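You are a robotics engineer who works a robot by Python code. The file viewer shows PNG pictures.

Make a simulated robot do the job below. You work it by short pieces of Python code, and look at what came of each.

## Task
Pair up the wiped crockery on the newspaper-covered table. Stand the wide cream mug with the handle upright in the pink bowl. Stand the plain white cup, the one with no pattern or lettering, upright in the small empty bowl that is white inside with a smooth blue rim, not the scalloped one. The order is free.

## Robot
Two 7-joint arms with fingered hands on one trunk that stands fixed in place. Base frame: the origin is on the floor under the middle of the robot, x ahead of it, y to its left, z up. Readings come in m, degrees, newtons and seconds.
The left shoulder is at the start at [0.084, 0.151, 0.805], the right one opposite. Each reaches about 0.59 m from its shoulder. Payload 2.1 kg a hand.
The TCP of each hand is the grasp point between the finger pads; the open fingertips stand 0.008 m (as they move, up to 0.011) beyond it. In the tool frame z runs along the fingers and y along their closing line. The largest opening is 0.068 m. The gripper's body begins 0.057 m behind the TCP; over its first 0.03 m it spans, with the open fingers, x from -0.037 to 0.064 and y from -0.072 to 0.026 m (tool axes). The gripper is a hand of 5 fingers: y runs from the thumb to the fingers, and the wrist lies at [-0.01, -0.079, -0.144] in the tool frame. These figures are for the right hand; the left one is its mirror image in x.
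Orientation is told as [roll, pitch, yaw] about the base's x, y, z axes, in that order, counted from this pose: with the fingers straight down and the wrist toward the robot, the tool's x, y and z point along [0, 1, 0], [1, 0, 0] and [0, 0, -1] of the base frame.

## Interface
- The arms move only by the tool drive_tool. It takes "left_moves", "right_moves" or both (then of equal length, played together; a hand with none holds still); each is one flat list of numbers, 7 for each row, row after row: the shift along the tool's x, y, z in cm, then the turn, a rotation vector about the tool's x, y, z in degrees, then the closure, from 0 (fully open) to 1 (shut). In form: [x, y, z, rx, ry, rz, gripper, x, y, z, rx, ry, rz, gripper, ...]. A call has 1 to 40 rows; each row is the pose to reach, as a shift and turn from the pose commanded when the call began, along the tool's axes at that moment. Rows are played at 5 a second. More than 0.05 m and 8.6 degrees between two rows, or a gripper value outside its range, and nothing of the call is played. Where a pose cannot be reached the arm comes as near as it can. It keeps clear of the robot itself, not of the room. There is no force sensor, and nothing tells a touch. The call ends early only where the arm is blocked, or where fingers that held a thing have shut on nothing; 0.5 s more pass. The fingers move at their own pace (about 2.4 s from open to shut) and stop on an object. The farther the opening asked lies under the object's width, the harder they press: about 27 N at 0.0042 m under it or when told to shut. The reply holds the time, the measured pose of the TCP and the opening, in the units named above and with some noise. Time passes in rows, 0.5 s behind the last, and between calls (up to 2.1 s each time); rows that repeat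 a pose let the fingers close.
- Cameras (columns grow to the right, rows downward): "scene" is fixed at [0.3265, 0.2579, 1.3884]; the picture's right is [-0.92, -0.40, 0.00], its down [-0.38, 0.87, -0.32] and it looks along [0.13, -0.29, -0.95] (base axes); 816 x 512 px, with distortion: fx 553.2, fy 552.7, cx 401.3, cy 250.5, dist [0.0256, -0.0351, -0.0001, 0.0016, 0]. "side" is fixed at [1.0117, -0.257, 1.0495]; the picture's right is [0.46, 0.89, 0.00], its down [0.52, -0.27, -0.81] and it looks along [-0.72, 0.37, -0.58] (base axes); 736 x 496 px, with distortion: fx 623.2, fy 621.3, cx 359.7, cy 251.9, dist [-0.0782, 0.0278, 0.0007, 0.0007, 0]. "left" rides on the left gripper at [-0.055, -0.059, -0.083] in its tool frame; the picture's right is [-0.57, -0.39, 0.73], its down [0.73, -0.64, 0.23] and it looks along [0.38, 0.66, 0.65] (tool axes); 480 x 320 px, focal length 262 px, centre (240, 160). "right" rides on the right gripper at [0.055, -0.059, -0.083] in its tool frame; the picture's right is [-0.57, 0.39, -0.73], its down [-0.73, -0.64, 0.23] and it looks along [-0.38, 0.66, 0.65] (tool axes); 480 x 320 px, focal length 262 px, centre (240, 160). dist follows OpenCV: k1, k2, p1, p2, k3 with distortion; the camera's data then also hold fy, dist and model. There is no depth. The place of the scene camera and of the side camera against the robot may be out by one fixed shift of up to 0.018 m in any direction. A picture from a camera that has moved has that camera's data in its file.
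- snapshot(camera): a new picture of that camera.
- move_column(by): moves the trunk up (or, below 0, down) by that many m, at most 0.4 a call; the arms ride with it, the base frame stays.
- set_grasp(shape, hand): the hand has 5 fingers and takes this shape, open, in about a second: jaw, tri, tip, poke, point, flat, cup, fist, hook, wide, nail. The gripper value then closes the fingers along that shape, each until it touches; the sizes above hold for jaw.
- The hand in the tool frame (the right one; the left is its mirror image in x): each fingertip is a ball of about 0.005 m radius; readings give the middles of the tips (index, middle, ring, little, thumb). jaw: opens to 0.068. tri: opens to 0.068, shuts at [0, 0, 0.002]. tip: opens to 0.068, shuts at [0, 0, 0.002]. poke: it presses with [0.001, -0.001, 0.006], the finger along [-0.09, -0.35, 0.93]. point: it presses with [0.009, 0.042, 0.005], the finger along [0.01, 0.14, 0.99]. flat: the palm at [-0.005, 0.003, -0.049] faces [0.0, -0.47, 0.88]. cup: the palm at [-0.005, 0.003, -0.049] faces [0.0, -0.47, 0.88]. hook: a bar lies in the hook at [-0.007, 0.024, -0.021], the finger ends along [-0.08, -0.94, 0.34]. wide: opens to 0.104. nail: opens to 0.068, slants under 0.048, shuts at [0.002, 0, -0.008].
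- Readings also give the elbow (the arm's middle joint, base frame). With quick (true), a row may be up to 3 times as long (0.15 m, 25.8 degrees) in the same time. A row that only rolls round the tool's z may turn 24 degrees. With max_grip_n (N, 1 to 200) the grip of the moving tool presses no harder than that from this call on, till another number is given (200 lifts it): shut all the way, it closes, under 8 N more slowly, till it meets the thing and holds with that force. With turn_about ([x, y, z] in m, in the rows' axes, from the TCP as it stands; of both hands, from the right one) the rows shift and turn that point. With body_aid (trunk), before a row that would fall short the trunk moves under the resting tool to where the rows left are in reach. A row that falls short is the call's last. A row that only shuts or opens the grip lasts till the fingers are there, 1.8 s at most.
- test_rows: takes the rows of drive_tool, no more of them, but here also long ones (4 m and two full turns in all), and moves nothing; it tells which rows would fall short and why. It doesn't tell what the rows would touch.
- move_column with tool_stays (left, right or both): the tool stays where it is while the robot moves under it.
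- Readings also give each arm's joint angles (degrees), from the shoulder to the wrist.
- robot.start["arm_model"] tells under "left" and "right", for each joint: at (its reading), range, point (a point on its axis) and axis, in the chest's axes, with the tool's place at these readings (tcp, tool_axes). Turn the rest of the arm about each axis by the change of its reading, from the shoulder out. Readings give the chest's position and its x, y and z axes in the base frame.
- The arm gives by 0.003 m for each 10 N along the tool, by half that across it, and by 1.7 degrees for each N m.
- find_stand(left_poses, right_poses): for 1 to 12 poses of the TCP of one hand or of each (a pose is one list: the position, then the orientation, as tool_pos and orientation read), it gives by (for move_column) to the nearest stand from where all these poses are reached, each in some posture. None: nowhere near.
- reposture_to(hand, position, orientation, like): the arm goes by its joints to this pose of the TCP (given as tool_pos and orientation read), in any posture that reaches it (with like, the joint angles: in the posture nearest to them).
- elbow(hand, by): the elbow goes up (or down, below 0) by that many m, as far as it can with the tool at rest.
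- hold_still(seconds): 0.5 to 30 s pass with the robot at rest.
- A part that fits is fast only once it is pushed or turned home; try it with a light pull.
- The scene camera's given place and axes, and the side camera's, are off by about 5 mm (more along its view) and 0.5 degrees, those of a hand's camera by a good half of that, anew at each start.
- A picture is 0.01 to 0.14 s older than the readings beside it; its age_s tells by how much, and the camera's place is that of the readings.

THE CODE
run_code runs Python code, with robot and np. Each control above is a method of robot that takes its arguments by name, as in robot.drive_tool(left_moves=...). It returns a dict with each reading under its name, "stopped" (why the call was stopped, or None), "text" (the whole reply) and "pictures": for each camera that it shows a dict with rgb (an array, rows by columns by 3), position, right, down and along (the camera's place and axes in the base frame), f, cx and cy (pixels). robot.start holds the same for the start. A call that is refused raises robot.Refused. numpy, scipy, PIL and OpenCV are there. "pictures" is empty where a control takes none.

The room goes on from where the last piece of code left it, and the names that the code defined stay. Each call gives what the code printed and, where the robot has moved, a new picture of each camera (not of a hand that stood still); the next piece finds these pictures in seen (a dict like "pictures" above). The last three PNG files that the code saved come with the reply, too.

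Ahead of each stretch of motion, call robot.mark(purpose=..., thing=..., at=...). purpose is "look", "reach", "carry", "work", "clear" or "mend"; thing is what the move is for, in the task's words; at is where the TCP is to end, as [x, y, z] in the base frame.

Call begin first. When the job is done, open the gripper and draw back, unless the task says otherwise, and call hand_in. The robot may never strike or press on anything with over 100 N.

Request:
begin()

```text
The code runs in /workdir/runs/start0.
t: 0.0
left_tool_pos: [0.3689, 0.1891, 0.7611]
left_orientation: [-0.1, -0.1, 0.0]
left_finger_gap: 0.0678
left_shape: jaw
left_fingertips: [[-0.0039, 0.0379, 0.0014], [0.007, 0.0388, 0.0038], [0.0179, 0.0384, -0.0003], [0.0279, 0.0368, -0.0116], [-0.0002, -0.0387, 0.0011]]
left_joint angles: [80.9, 57.6, -27.1, 127.7, 68.6, -109.8, 48.9]
left_elbow: [0.2078, 0.3287, 0.7701]
right_tool_pos: [0.3781, -0.1624, 0.7162]
right_orientation: [0.0, 0.1, -0.1]
right_finger_gap: 0.0678
right_shape: jaw
right_fingertips: [[0.0036, 0.0376, 0.002], [-0.0065, 0.0393, 0.0033], [-0.018, 0.0386, 0.0005], [-0.0274, 0.0368, -0.0118], [0.0001, -0.039, 0.001]]
right_joint angles: [74.0, 53.9, -33.5, 131.2, -121.5, 105.4, -126.4]
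right_elbow: [0.2122, -0.3198, 0.7479]
trunk travel left (down, up): [-0.049, 0.855]
chest position: [0.0678, 0.0003, 0.8132]
chest axes: [[0.9561, -0.0002, -0.2931], [0.0002, 1.0, -0.0001], [0.2931, 0.0, 0.9561]]
at 0 s; pictures: scene, right, left, side
```

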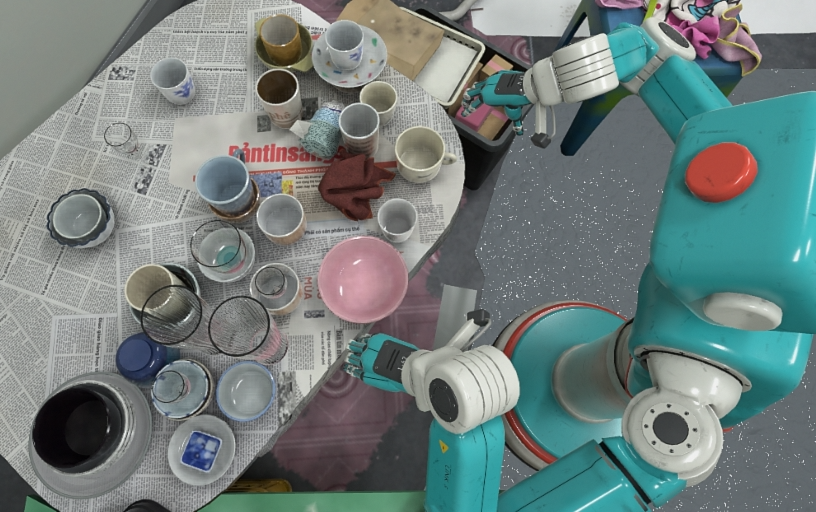

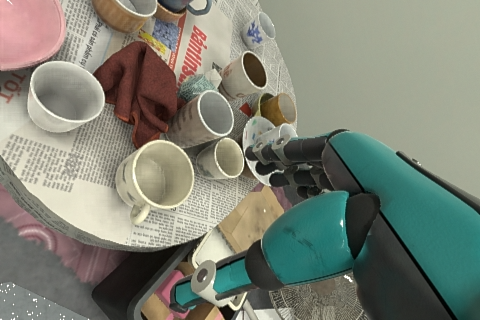

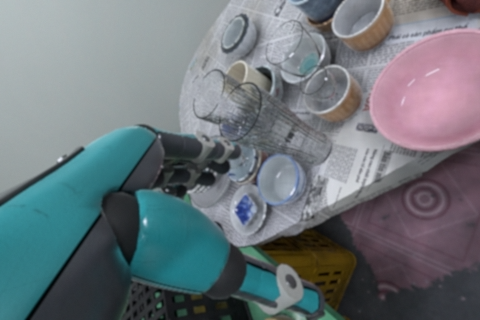

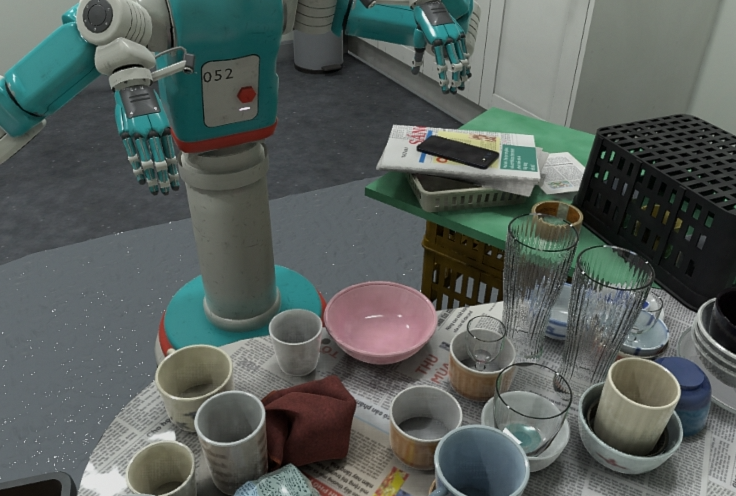

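```python
import numpy as np, cv2, json
from PIL import Image
S=robot.start
print(S.keys())
for k,v in S.items():
    if k not in('pictures','text'): print(k,v)
for c,p in S['pictures'].items():
    print(c,{k:(v if k!='rgb' else v.shape) for k,v in p.items()})
def crop(p,box,name,s=4):
    im=Image.fromarray(p['rgb']).crop(box)
    im=im.resize((int(im.width*s),int(im.height*s)),Image.LANCZOS); im.save(name)
P0=S['pictures']
crop(P0['scene'],(280,60,500,340),'a.png',4)
crop(P0['side'],(120,250,460,496),'b.png',4)
crop(P0['right'],(0,0,320,260),'c.png',4)
```

```text
dict_keys(['stopped', 'text', 't', 'left_tool_pos', 'left_orientation', 'left_finger_gap', 'left_shape', 'left_fingertips', 'left_joint angles', 'left_elbow', 'right_tool_pos', 'right_orientation', 'right_finger_gap', 'right_shape', 'right_fingertips', 'right_joint angles', 'right_elbow', 'trunk travel left (down, up)', 'chest position', 'chest axes', 'pictures', 'arm_model'])
stopped None
t 0.0
left_tool_pos [0.3689, 0.1891, 0.7611]
left_orientation [-0.1, -0.1, 0.0]
left_finger_gap 0.0678
left_shape jaw
left_fingertips [[-0.0039, 0.0379, 0.0014], [0.007, 0.0388, 0.0038], [0.0179, 0.0384, -0.0003], [0.0279, 0.0368, -0.0116], [-0.0002, -0.0387, 0.0011]]
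left_joint angles [80.9, 57.6, -27.1, 127.7, 68.6, -109.8, 48.9]
left_elbow [0.2078, 0.3287, 0.7701]
right_tool_pos [0.3781, -0.1624, 0.7162]
right_orientation [0.0, 0.1, -0.1]
right_finger_gap 0.0678
right_shape jaw
right_fingertips [[0.0036, 0.0376, 0.002], [-0.0065, 0.0393, 0.0033], [-0.018, 0.0386, 0.0005], [-0.0274, 0.0368, -0.0118], [0.0001, -0.039, 0.001]]
right_joint angles [74.0, 53.9, -33.5, 131.2, -121.5, 105.4, -126.4]
right_elbow [0.2122, -0.3198, 0.7479]
trunk travel left (down, up) [-0.049, 0.855]
chest position [0.0678, 0.0003, 0.8132]
chest axes [[0.9561, -0.0002, -0.2931], [0.0002, 1.0, -0.0001], [0.2931, 0.0, 0.9561]]
arm_model {'left': {'at': [80.88, 57.62, -27.14, 127.7, 68.65, -109.8, 48.92], 'range': [[-66.0, 170.0], [-23.0, 147.0], [-147.0, 147.0], [2.0, 144.0], [-164.0, 164.0], [-115.0, 115.0], [-172.0, 172.0]], 'point': [[0.0184, 0.0916, -0.0021], [0.0184, 0.1508, -0.0021], [0.053, 0.2061, -0.0076], [0.1471, 0.329, 0.0004], [0.1714, 0.2964, 0.0565], [0.1833, 0.1991, 0.1524], [0.2279, 0.1991, 0.1202]], 'axis': [[0.0, -1.0, -0.0001], [0.1558, -0.0001, 0.9878], [-0.529, -0.8445, 0.0834], [0.6712, -0.4765, -0.5678], [-0.0874, 0.7098, -0.699], [-0.4411, -0.6567, -0.6117], [-0.8108, -0.0006, 0.5854]], 'slides': [False, False, False, False, False, False, False], 'tcp': [0.3015, 0.1893, 0.0383], 'tool_axes': [[-0.0002, 1.0, 0.0008], [0.9554, 0.0, 0.2952], [0.2952, 0.0008, -0.9554]]}, 'right': {'at': [74.05, 53.91, -33.47, 131.19, -121.48, 105.37, -126.35], 'range': [[-66.0, 170.0], [-23.0, 147.0], [-147.0, 147.0], [2.0, 144.0], [-164.0, 164.0], [-115.0, 115.0], [-172.0, 172.0]], 'point': [[0.0184, -0.0917, -0.0021], [0.0184, -0.1509, -0.0021], [0.0555, -0.2038, -0.0127], [0.1588, -0.3191, -0.0199], [0.1883, -0.279, 0.0283], [0.2048, -0.1726, 0.1131], [0.2494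, -0.1726, 0.0809]], 'axis': [[0.0, -1.0, -0.0001], [-0.2722, 0.0001, -0.9622], [0.5668, -0.8081, -0.1604], [-0.4985, -0.4914, 0.7141], [0.1203, 0.7766, 0.6184], [-0.4717, 0.5928, -0.6527], [0.8104, -0.0002, -0.5859]], 'slides': [False, False, False, False, False, False, False], 'tcp': [0.3229, -0.1627, -0.001], 'tool_axes': [[0.0002, 1.0, 0.0], [0.9556, -0.0002, 0.2946], [0.2946, -0.0001, -0.9556]]}}
scene {'position': array([0.3265, 0.2579, 1.3884]), 'right': array([-0.9153, -0.4027,  0.    ]), 'down': array([-0.3816,  0.8674, -0.3194]), 'along': array([ 0.1286, -0.2924, -0.9476]), 'f': 553.2, 'cx': 401.3, 'cy': 250.5, 'fy': 552.7, 'dist': array([ 0.0256, -0.0351, -0.0001,  0.0016,  0.    ]), 'model': 'radial', 'age_s': 0.032, 'rgb': (512, 816, 3)}
right {'position': array([ 0.3178, -0.1077,  0.7999]), 'right': array([ 0.3882, -0.5659,  0.7274]), 'down': array([-0.6398, -0.7336, -0.2292]), 'along': array([ 0.6633, -0.3764, -0.6468]), 'f': 262.0, 'cx': 240.0, 'cy': 160.0, 'age_s': 0.036, 'rgb': (320, 480, 3)}
left {'position': array([0.3099, 0.1336, 0.8443]), 'right': array([-0.388 , -0.5664, -0.727 ]), 'down': array([-0.6408,  0.7328, -0.2288]), 'along': array([ 0.6623,  0.3772, -0.6474]), 'f': 262.0, 'cx': 240.0, 'cy': 160.0, 'age_s': 0.04, 'rgb': (320, 480, 3)}
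side {'position': array([ 1.0117, -0.257 ,  1.0495]), 'right': array([0.4589, 0.8885, 0.    ]), 'down': array([ 0.5162, -0.2666, -0.814 ]), 'along': array([-0.7232,  0.3735, -0.5809]), 'f': 623.2, 'cx': 359.7, 'cy': 251.9, 'fy': 621.3, 'dist': array([-0.0782,  0.0278,  0.0007,  0.0007,  0.    ]), 'model': 'radial', 'age_s': 0.025, 'rgb': (496, 736, 3)}
at 0 s; pictures: a.png, b.png, c.png
```

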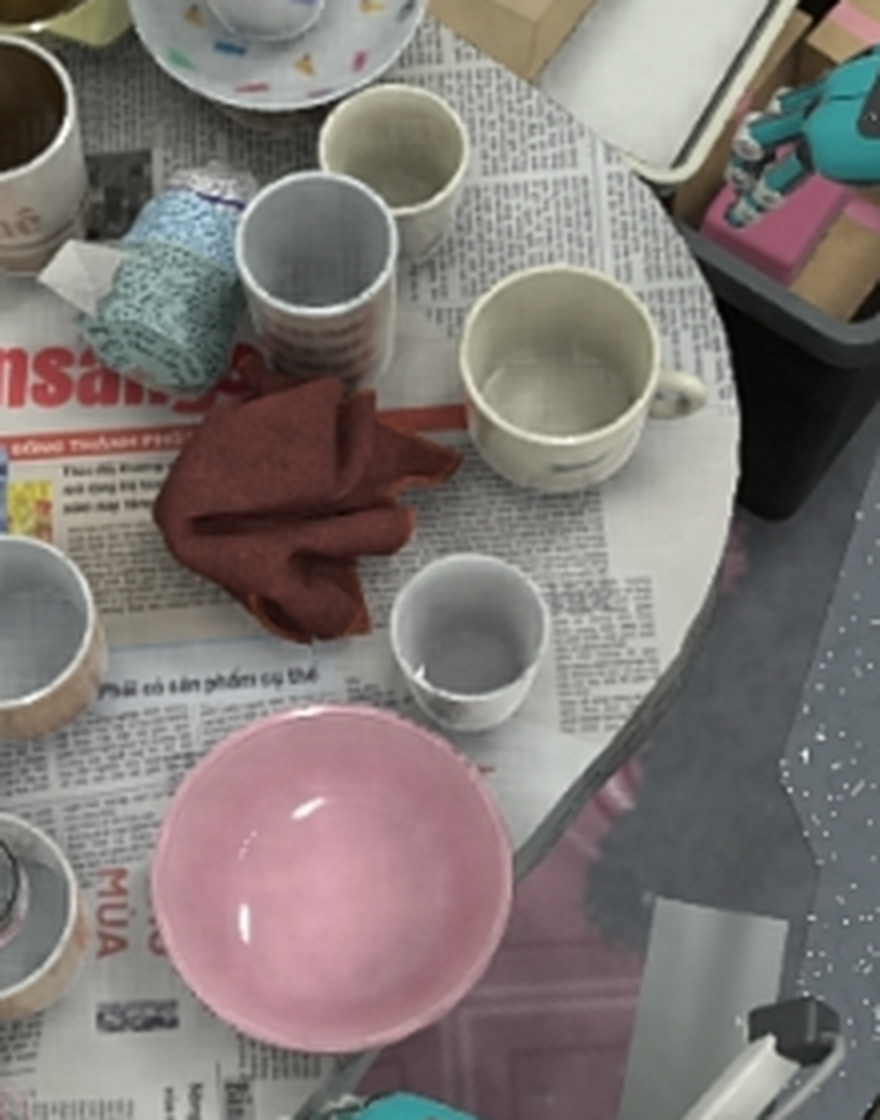

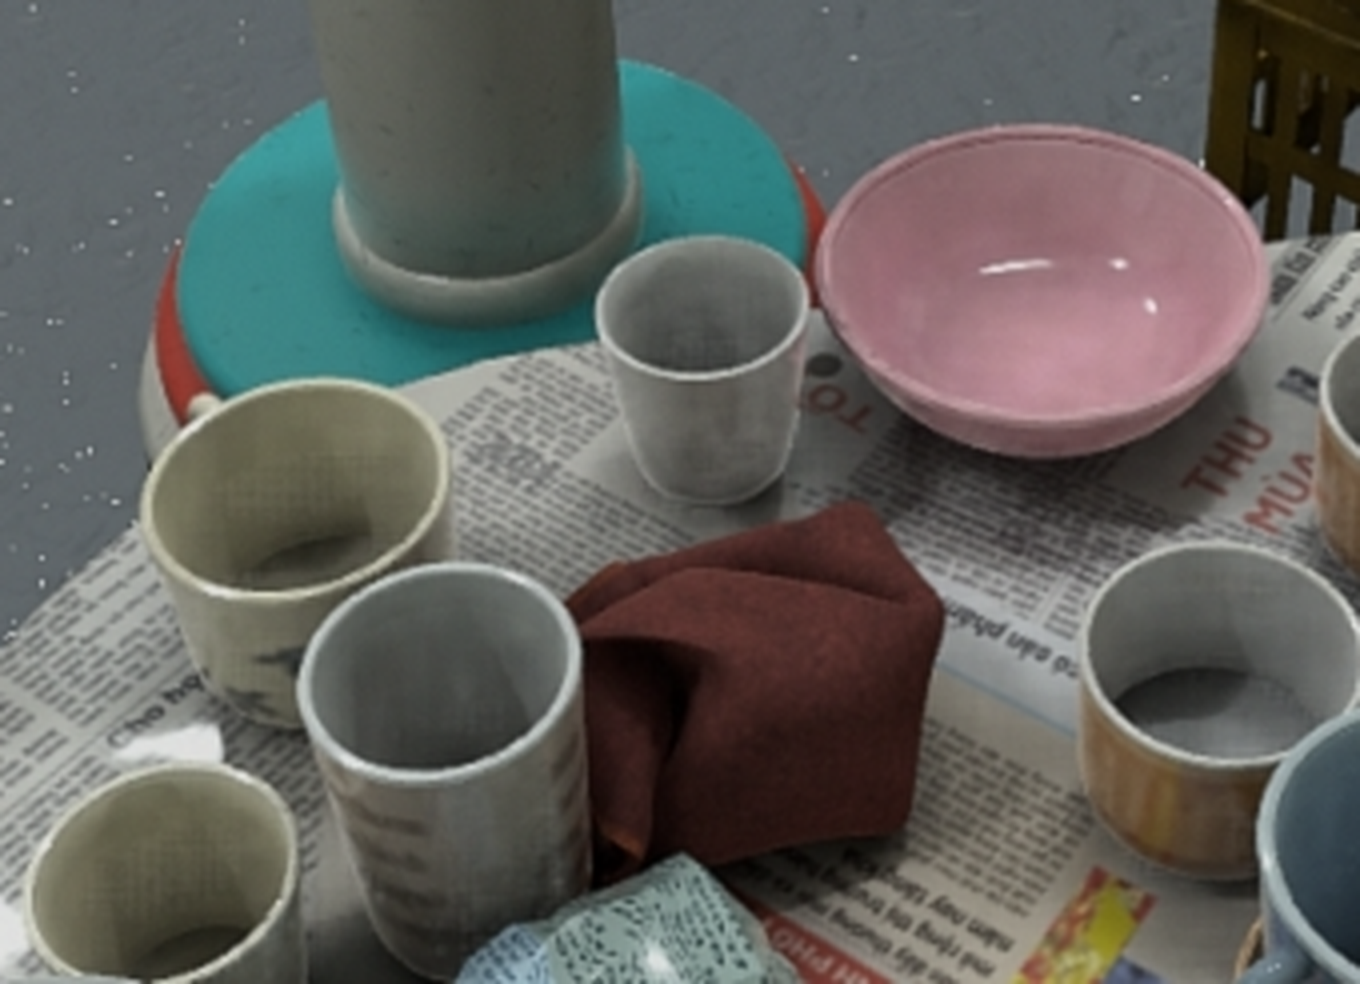

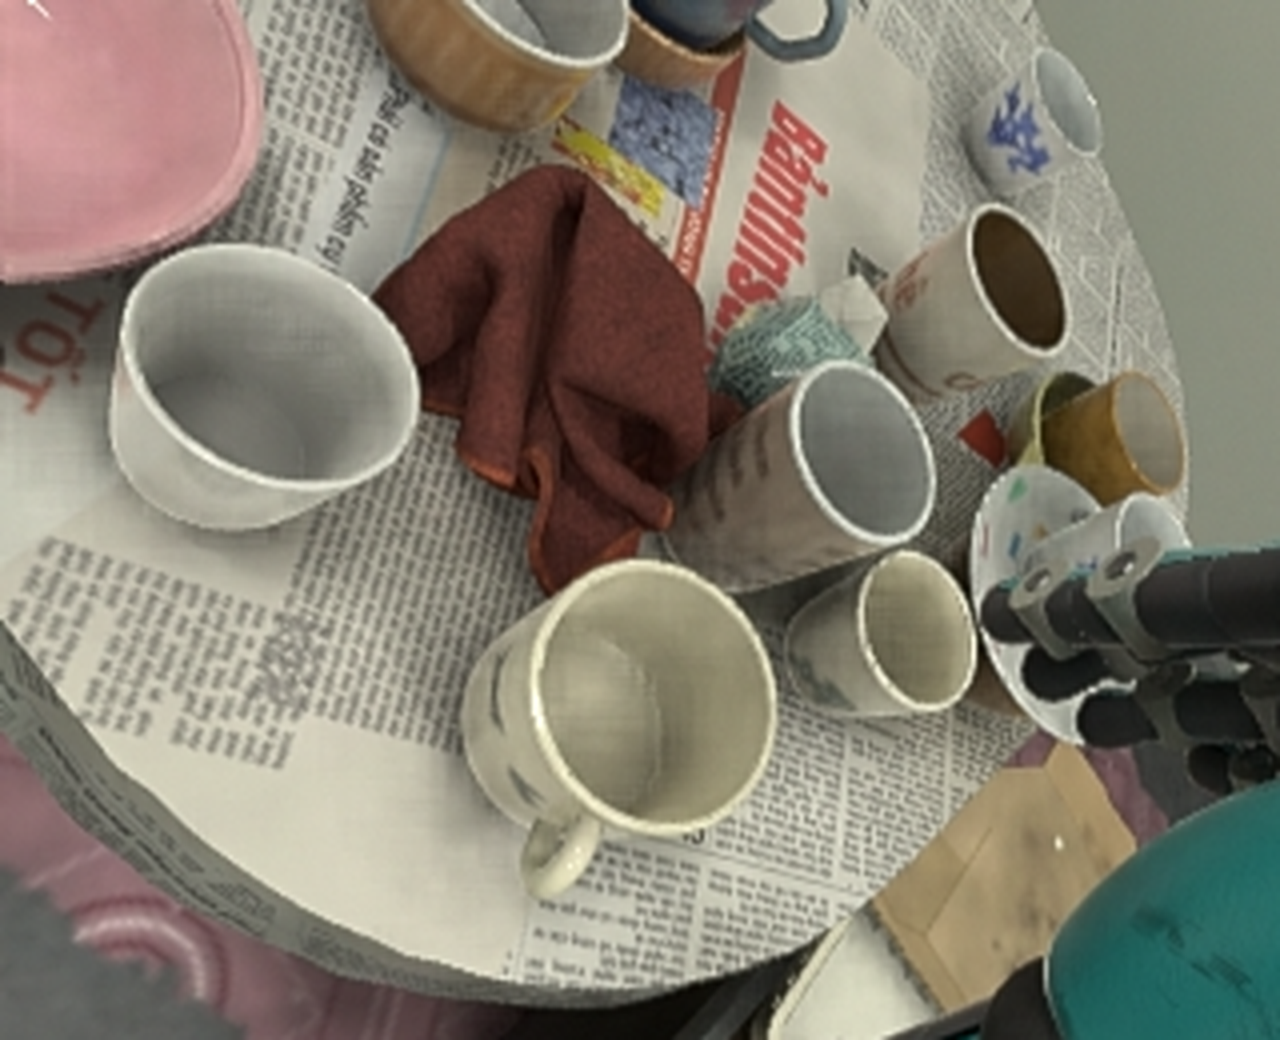

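```python
crop(P0['scene'],(100,200,400,500),'a.png',4)
crop(P0['side'],(420,180,736,496),'b.png',4)
crop(P0['left'],(160,0,480,260),'c.png',4)
```

```text
at 0 s; pictures: a.png, b.png, c.png
```

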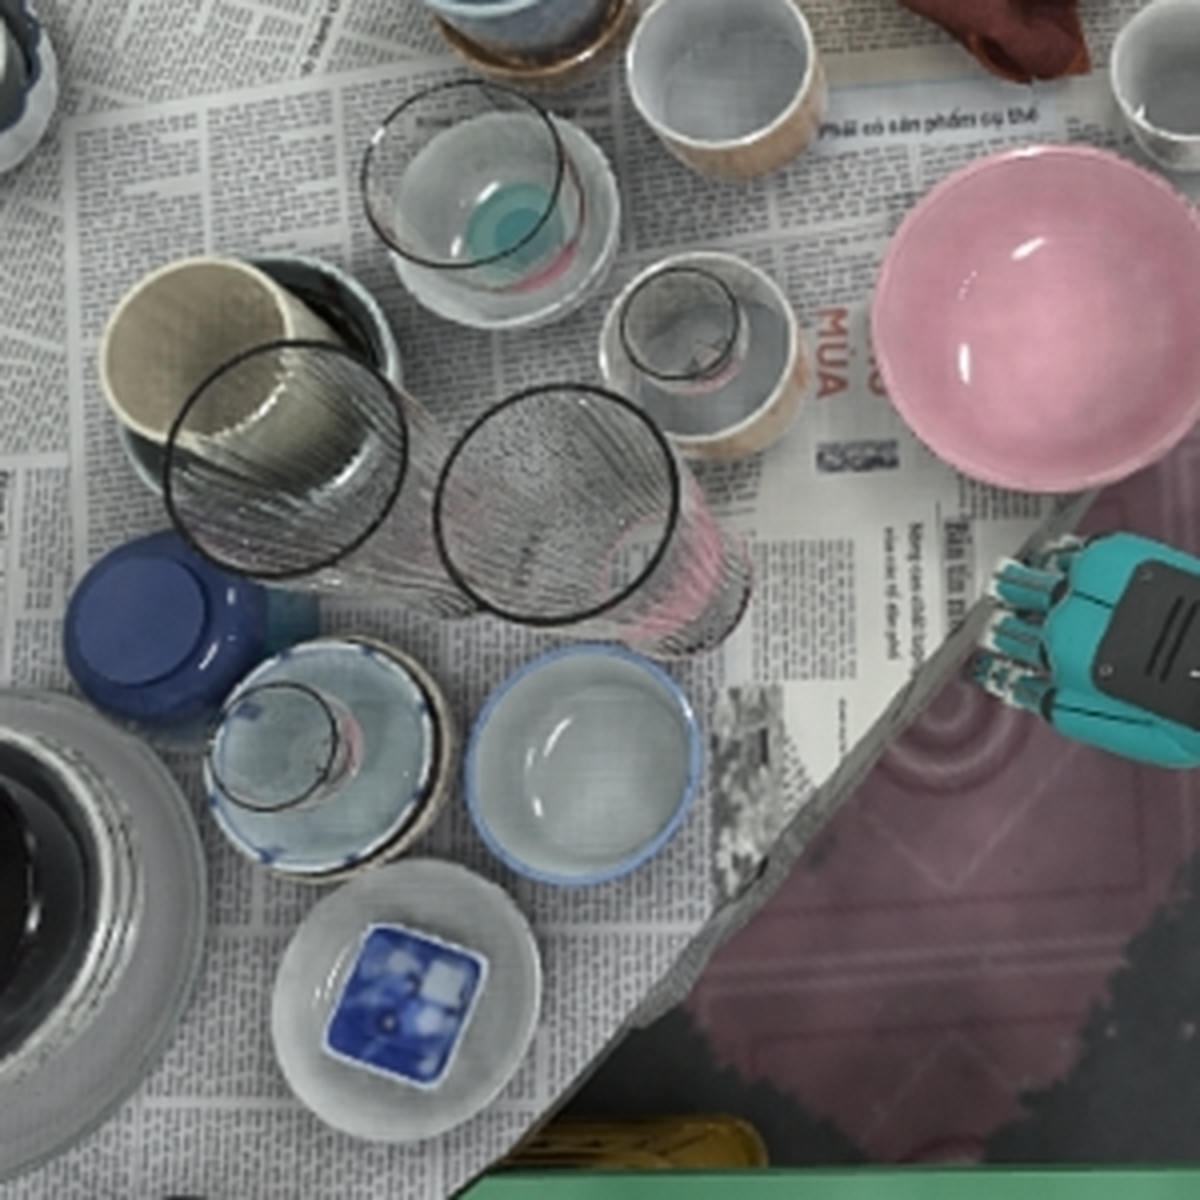

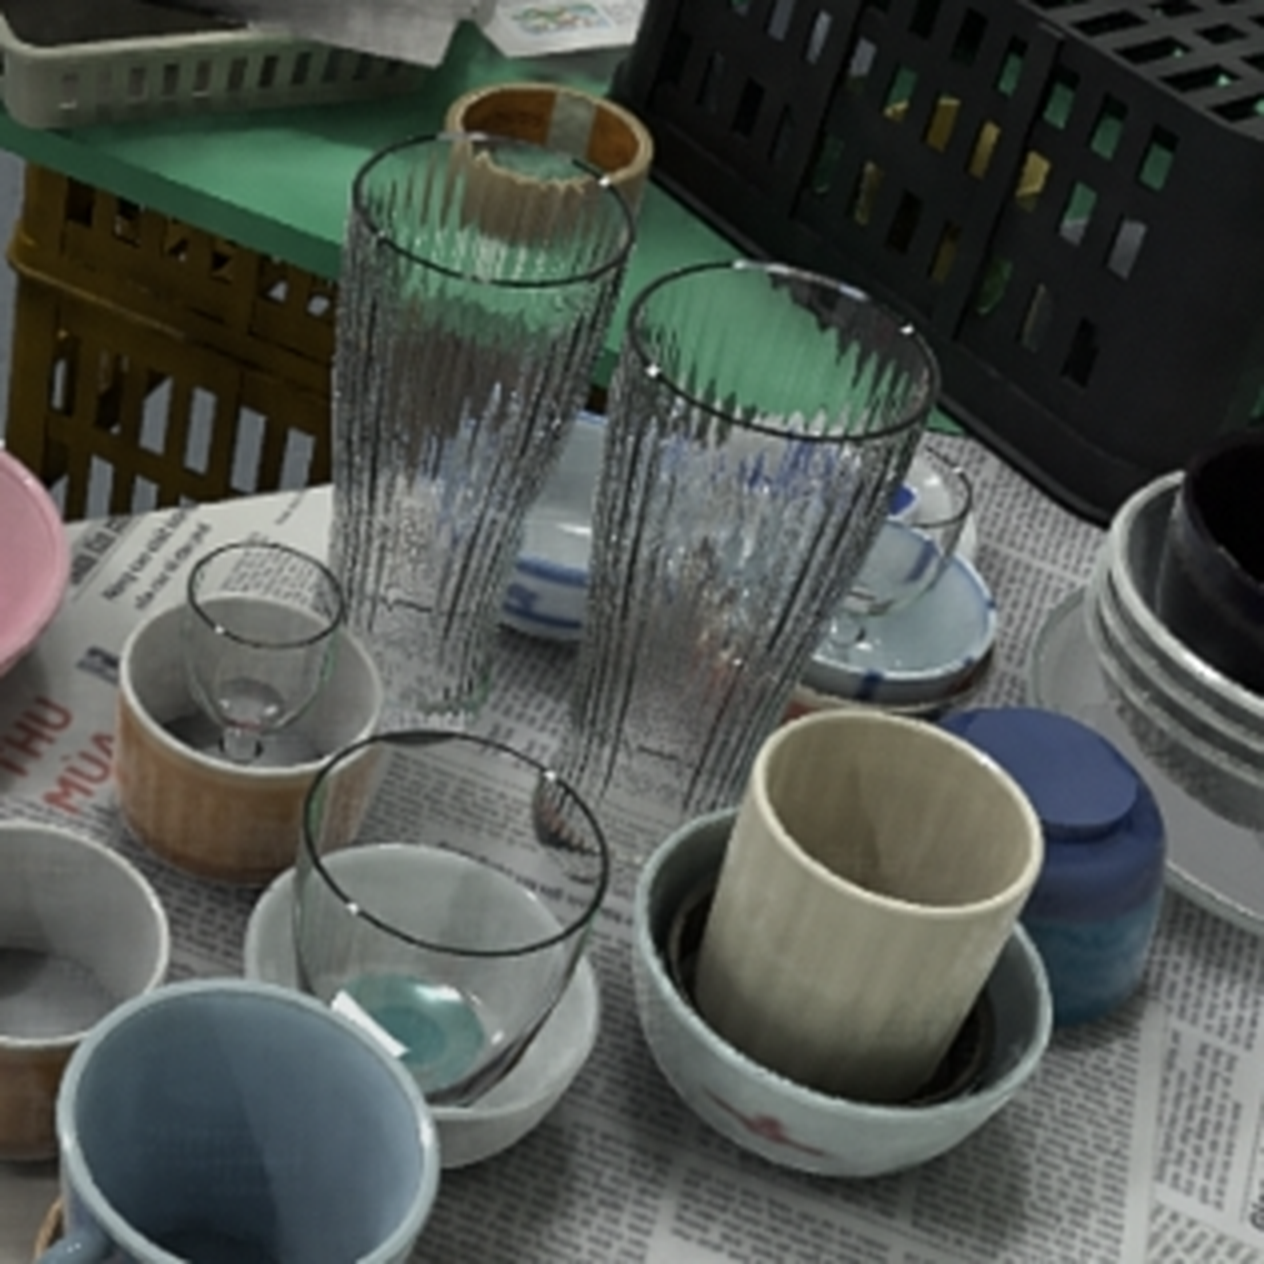

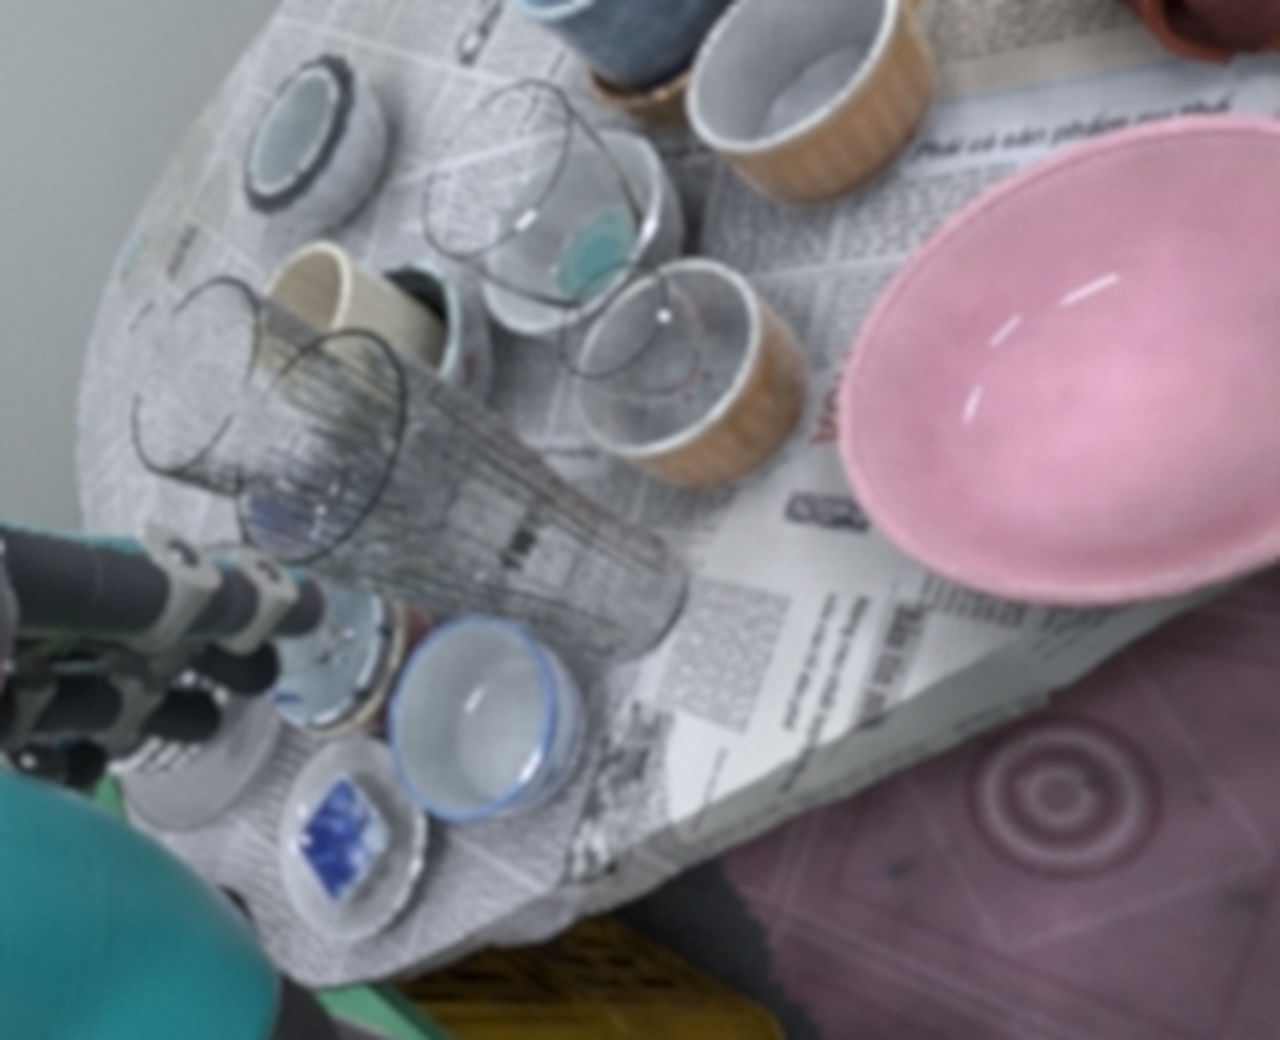

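```python
crop(P0['scene'],(20,0,420,270),'a.png',3.5)
crop(P0['side'],(60,0,260,220),'b.png',5)
crop(P0['scene'],(440,20,700,180),'c.png',5)
```

```text
at 0 s; pictures: a.png, b.png, c.png
```

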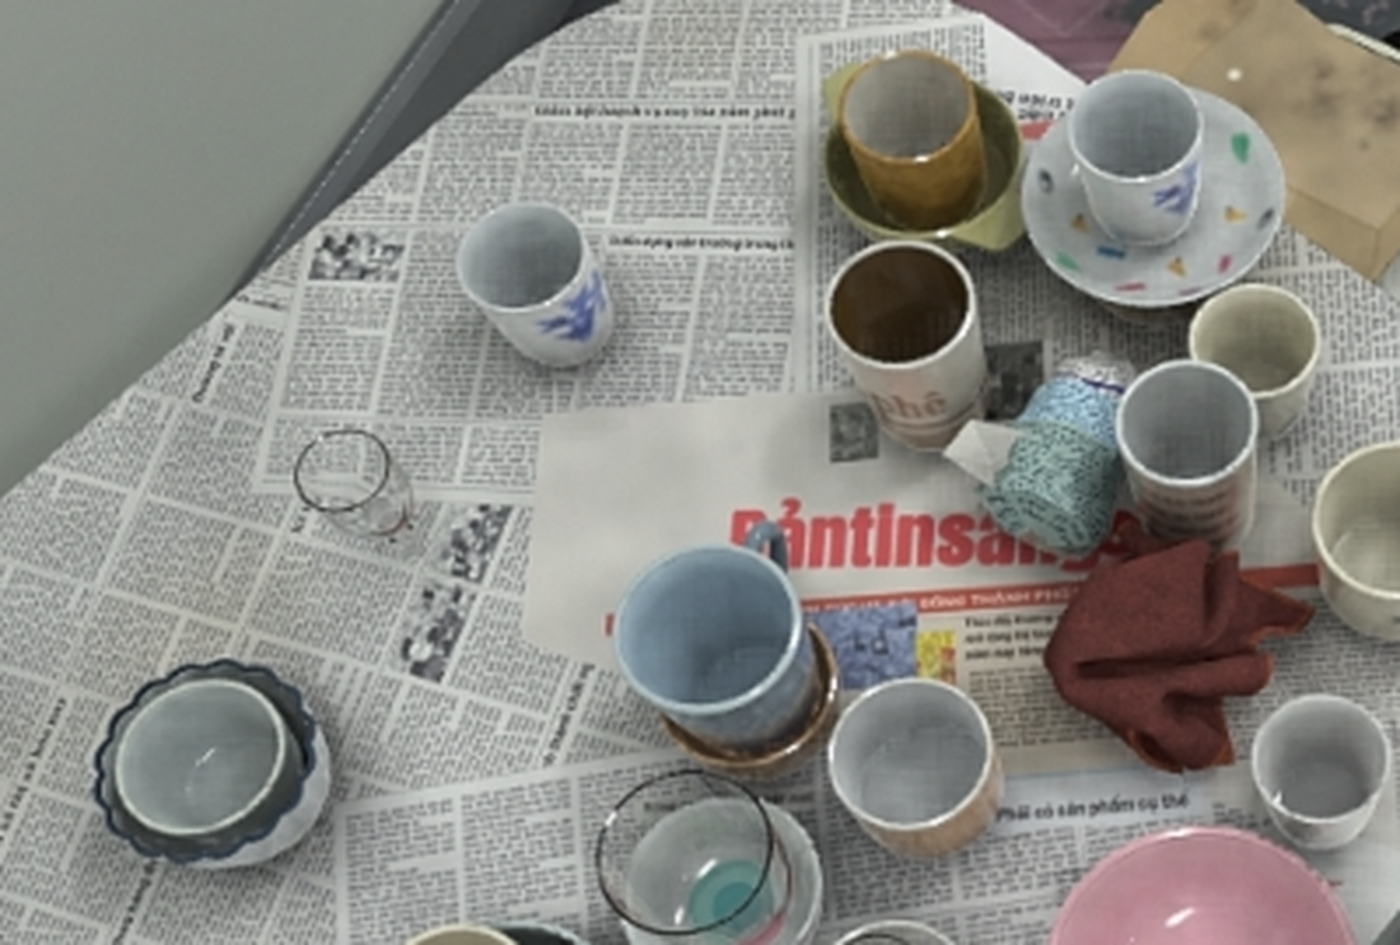

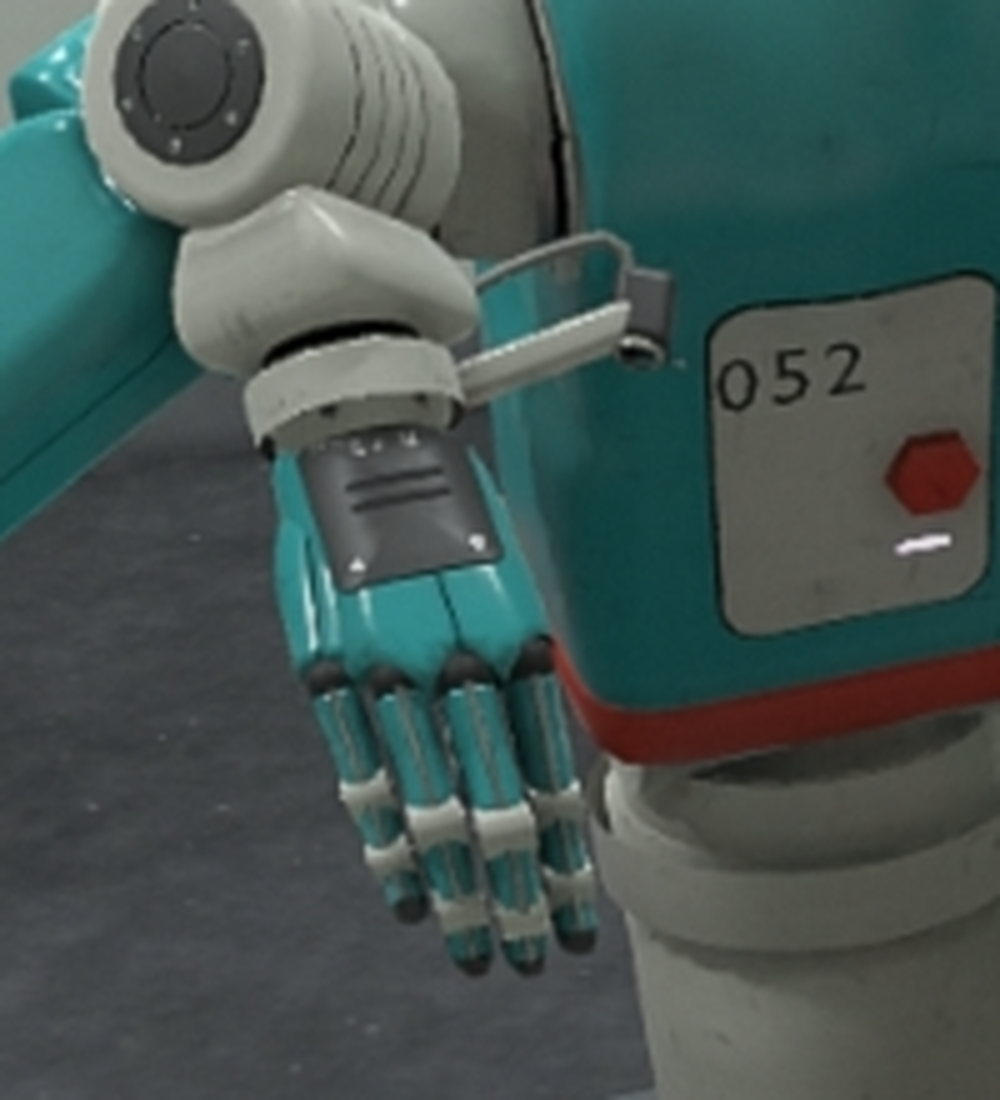

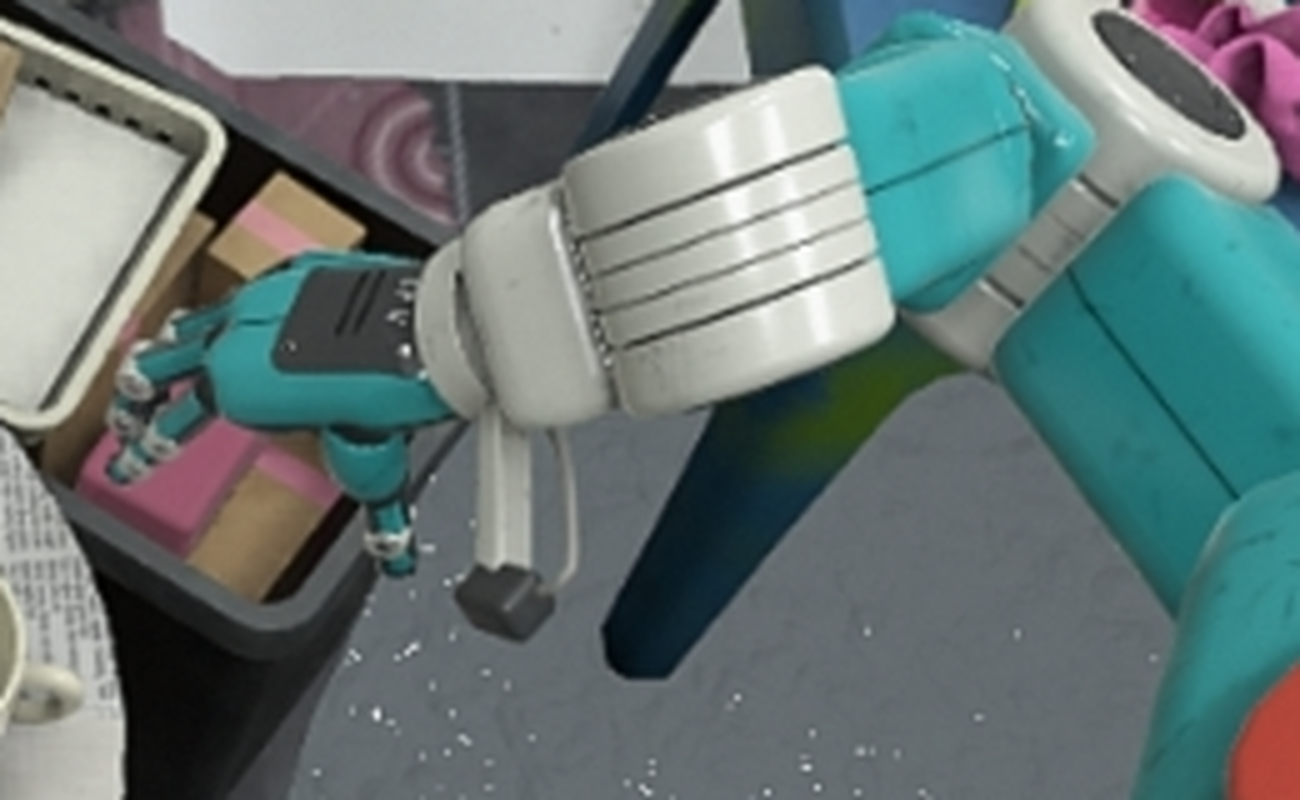

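```python
from scipy.spatial.transform import Rotation as Rot
from scipy.optimize import least_squares
def snap(c,n=6):
    ims=[];pos=[];
    for i in range(n):
        r=robot.snapshot(camera=c); p=r['pictures'][c]; ims.append(p['rgb'].astype(np.float32)); pos.append(np.r_[p['position'],p['right'],p['down'],p['along']])
    q=dict(p); q['rgb']=np.clip(np.mean(ims,0)+.5,0,255).astype(np.uint8); m=np.mean(pos,0)
    q['position'],q['right'],q['down'],q['along']=m[:3],m[3:6],m[6:9],m[9:]
    q['sd']=np.std(pos,0); q['t']=r.get('t')
    return q
A0={c:snap(c,4) for c in ['scene','side','left','right']}
for c in A0: print(c,A0[c]['t'],A0[c]['position'],A0[c]['sd'].round(4))
def camR(p):
    R=np.array([p['right'],p['down'],p['along']]); u,s,vt=np.linalg.svd(R); return u@vt
def adj(p,d):
    q=dict(p); R=camR(p); R2=Rot.from_rotvec(d[3:6]).as_matrix()@R
    q['position']=p['position']+R.T@d[:3]; q['right'],q['down'],q['along']=R2; return q
def proj(p,X):
    X=np.atleast_2d(X); Y=(X-p['position'])@camR(p).T
    x=Y[:,0]/Y[:,2]; y=Y[:,1]/Y[:,2]
    if 'dist' in p:
        k1,k2,p1,p2,k3=p['dist']; r2=x*x+y*y; f=1+k1*r2+k2*r2**2+k3*r2**3
        x,y=x*f+2*p1*x*y+p2*(r2+2*x*x), y*f+p1*(r2+2*y*y)+2*p2*x*y
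    return np.c_[p['f']*x+p['cx'],p.get('fy',p['f'])*y+p['cy']]
def rays(p,uv):
    uv=np.atleast_2d(np.array(uv,float))
    K=np.array([[p['f'],0,p['cx']],[0,p.get('fy',p['f']),p['cy']],[0,0,1]])
    n=cv2.undistortPoints(uv.reshape(-1,1,2),K,np.array(p.get('dist',np.zeros(5)),float)).reshape(-1,2)
    d=np.c_[n,np.ones(len(n))]@camR(p); return d/np.linalg.norm(d,axis=1)[:,None]
def onz(p,uv,z):
    d=rays(p,uv); t=(z-p['position'][2])/d[:,2]; return p['position']+d*t[:,None]
def tri(obs):
    A=np.zeros((3,3));b=np.zeros(3)
    for p,uv in obs:
        d=rays(p,uv)[0]; M=np.eye(3)-np.outer(d,d); A+=M;b+=M@p['position']
    X=np.linalg.solve(A,b); return X,[ (proj(p,X)[0]-np.array(uv)).round(1) for p,uv in obs]
def uc(pts,o,s=4): return (np.array(pts,float)+.5)/s-.5+np.array(o)
rim={
'mug':{'scene':uc([(461,355),(661,352),(562,264),(560,447),(490,290),(633,290),(490,420),(632,418)],(280,60)),
       'side':uc([(141,510),(450,470),(320,378),(265,601),(200,417),(410,402),(180,578),(400,555)],(120,250)),
       'right':uc([(530,690),(777,710),(640,559),(670,839),(560,597),(735,603),(570,790),(748,800)],(0,0))},
'cup':{'scene':uc([(391,625),(551,625),(470,553),(470,701)],(280,60)),
       'side':uc([(595,315),(810,300),(710,235),(700,382)],(120,250)),
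       'right':uc([(117,335),(420,390),(225,243),(300,490),(180,445),(360,288)],(0,0))},
'pink':{'scene':uc([(153,878),(514,878),(335,704),(330,1052)],(280,60)),
       'side':uc([(816,270),(1271,275),(1040,124),(1045,428)],(120,250)),
       'right':uc([(263,110),(20,282),(200,232),(240,10)],(0,0)),
       'left':uc([(839,440),(1090,603),(1230,116),(900,555),(960,210)],(160,0))},
'blue':{'scene':uc([(465,770),(704,755),(590,643),(575,888)],(100,200)),
       'left':uc([(389,730),(562,710),(488,616),(465,822)],(160,0))},
'g1':{'scene':uc([(436,510),(677,495),(565,385),(545,623)],(100,200)),
      'side':uc([(354,195),(634,232),(470,134),(520,285)],(420,180)),
      'left':uc([(402,400),(352,330),(290,560),(240,495)],(160,0))},
'g2':{'scene':uc([(166,475),(406,445),(295,342),(275,577)],(100,200)),
      'side':uc([(630,325),(938,385),(750,263),(830,439)],(420,180))},
'ram1':{'scene':uc([(628,65),(816,55),(720,150)],(100,200)),
      'side':uc([(1080,645),(1215,541),(1230,768)],(120,250)),
      'left':uc([(687,100),(740,154),(850,105)],(160,0))},
'ram2':{'scene':uc([(600,350),(802,340),(700,250),(705,445)],(100,200)),
      'side':uc([(119,675),(382,695),(255,775)],(420,180)),
      'left':uc([(760,330),(695,258),(640,457)],(160,0))},
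'tall':{'scene':uc([(236,245),(399,245),(318,171),(318,319)],(280,60)),
      'side':uc([(298,685),(585,660),(450,562),(430,782)],(120,250)),
      'right':uc([(789,425),(937,480),(845,361),(882,547)],(0,0))},
'small':{'scene':uc([(319,152),(470,152),(395,84)],(280,60)),
      'side':uc([(25,895),(299,860),(180,760)],(120,250)),
      'right':uc([(857,625),(977,640),(908,550),(925,713)],(0,0))},
}
def circ(c,n=180):
    t=np.linspace(0,2*np.pi,n,endpoint=False); return np.c_[c[0]+c[3]*np.cos(t),c[1]+c[3]*np.sin(t),np.full(n,c[2])]
def cres(p,c,uv):
    X=onz(p,uv,c[2]); v=X[:,:2]-c[:2]; a=np.arctan2(v[:,1],v[:,0])
    f=lambda a:proj(p,np.c_[c[0]+c[3]*np.cos(a),c[1]+c[3]*np.sin(a),np.full(len(a),c[2])])
    q=f(a); t=f(a+1e-3)-q; t/=np.linalg.norm(t,axis=1)[:,None]; e=uv-q
    return e[:,0]*t[:,1]-e[:,1]*t[:,0]
C={}
for k,o in rim.items():
    X=onz(A0['scene'],o['scene'],.58); c0=np.r_[X.mean(0),.04]
    s=least_squares(lambda c:np.concatenate([cres(A0[cam],c,uv) for cam,uv in o.items()]),c0)
    C[k]=s.x; print(k,s.x.round(4),np.abs(s.fun).max().round(1))
```

```text
scene None [0.3265 0.2579 1.3884] [0. 0. 0. 0. 0. 0. 0. 0. 0. 0. 0. 0.]
side None [ 1.0117 -0.257   1.0495] [0. 0. 0. 0. 0. 0. 0. 0. 0. 0. 0. 0.]
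left None [0.3099 0.1336 0.8443] [0. 0. 0. 0. 0. 0. 0. 0. 0. 0. 0. 0.]
right None [ 0.3178 -0.1077  0.7999] [0. 0. 0. 0. 0. 0. 0. 0. 0. 0. 0. 0.]
mug [ 0.4846 -0.1936  0.526   0.0438] 4.7
cup [ 0.4681 -0.0619  0.5272  0.0328] 3.9
pink [0.4775 0.056  0.5007 0.0756] 5.8
blue [0.5789 0.2957 0.4816 0.0477] 2.9
g1 [0.5767 0.2139 0.6467 0.0399] 6.6
g2 [0.6691 0.2341 0.6534 0.0402] 4.9
ram1 [0.6493 0.0168 0.5138 0.0415] 5.0
ram2 [0.6007 0.1275 0.5139 0.0401] 5.4
tall [ 0.5929 -0.1838  0.5568  0.0355] 4.2
small [ 0.5802 -0.2557  0.5601  0.0411] 23.3
at 0 s; pictures: none, as the robot has not moved
```

```python
from PIL import ImageDraw
R0=np.array([[0,1,0],[1,0,0],[0,0,-1.]]).T
def toolR(o): return Rot.from_euler('xyz',o,degrees=True).as_matrix()@R0
def ori(R): return Rot.from_matrix(R@R0.T).as_euler('xyz',degrees=True)
def tips(r,h): return np.array(r[h+'_tool_pos'])+np.array(r[h+'_fingertips'])@toolR(r[h+'_orientation']).T
def view(p,box,s=4,pts=None,curves=None,name=None,grid=0):
    im=Image.fromarray(p['rgb']).crop(box); im=im.resize((int(im.width*s),int(im.height*s)),Image.BICUBIC); d=ImageDraw.Draw(im)
    T=lambda uv:(uv-np.array(box[:2])+.5)*s-.5
    if pts is not None:
        for u,v in T(proj(p,pts)): d.ellipse([u-3,v-3,u+3,v+3],fill=(255,0,0))
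    for cv in (curves or []):
        for u,v in T(proj(p,cv)): d.ellipse([u-1,v-1,u+1,v+1],fill=(255,255,0))
    if name: im.save(name)
    return im
def tile(ims,name):
    W=sum(i.width for i in ims);H=max(i.height for i in ims); o=Image.new('RGB',(W,H));x=0
    for i in ims:o.paste(i,(x,0));x+=i.width
    o.save(name)
TR=tips(S,'right');TL=tips(S,'left')
tile([view(A0['side'],(120,140,200,220),8,TR),view(A0['side'],(410,30,490,110),8,TL)],'a.png')
tile([view(A0['scene'],(450,70,560,160),7,np.r_[TR,[A0['right']['position']]]),view(A0['scene'],(330,320,420,410),7,TL)],'b.png')
tile([view(A0['right'],(160,120,320,320),4,TR),view(A0['left'],(170,120,330,320),4,TL)],'c.png')
```

```text
at 0 s; pictures: a.png, b.png, c.png
```

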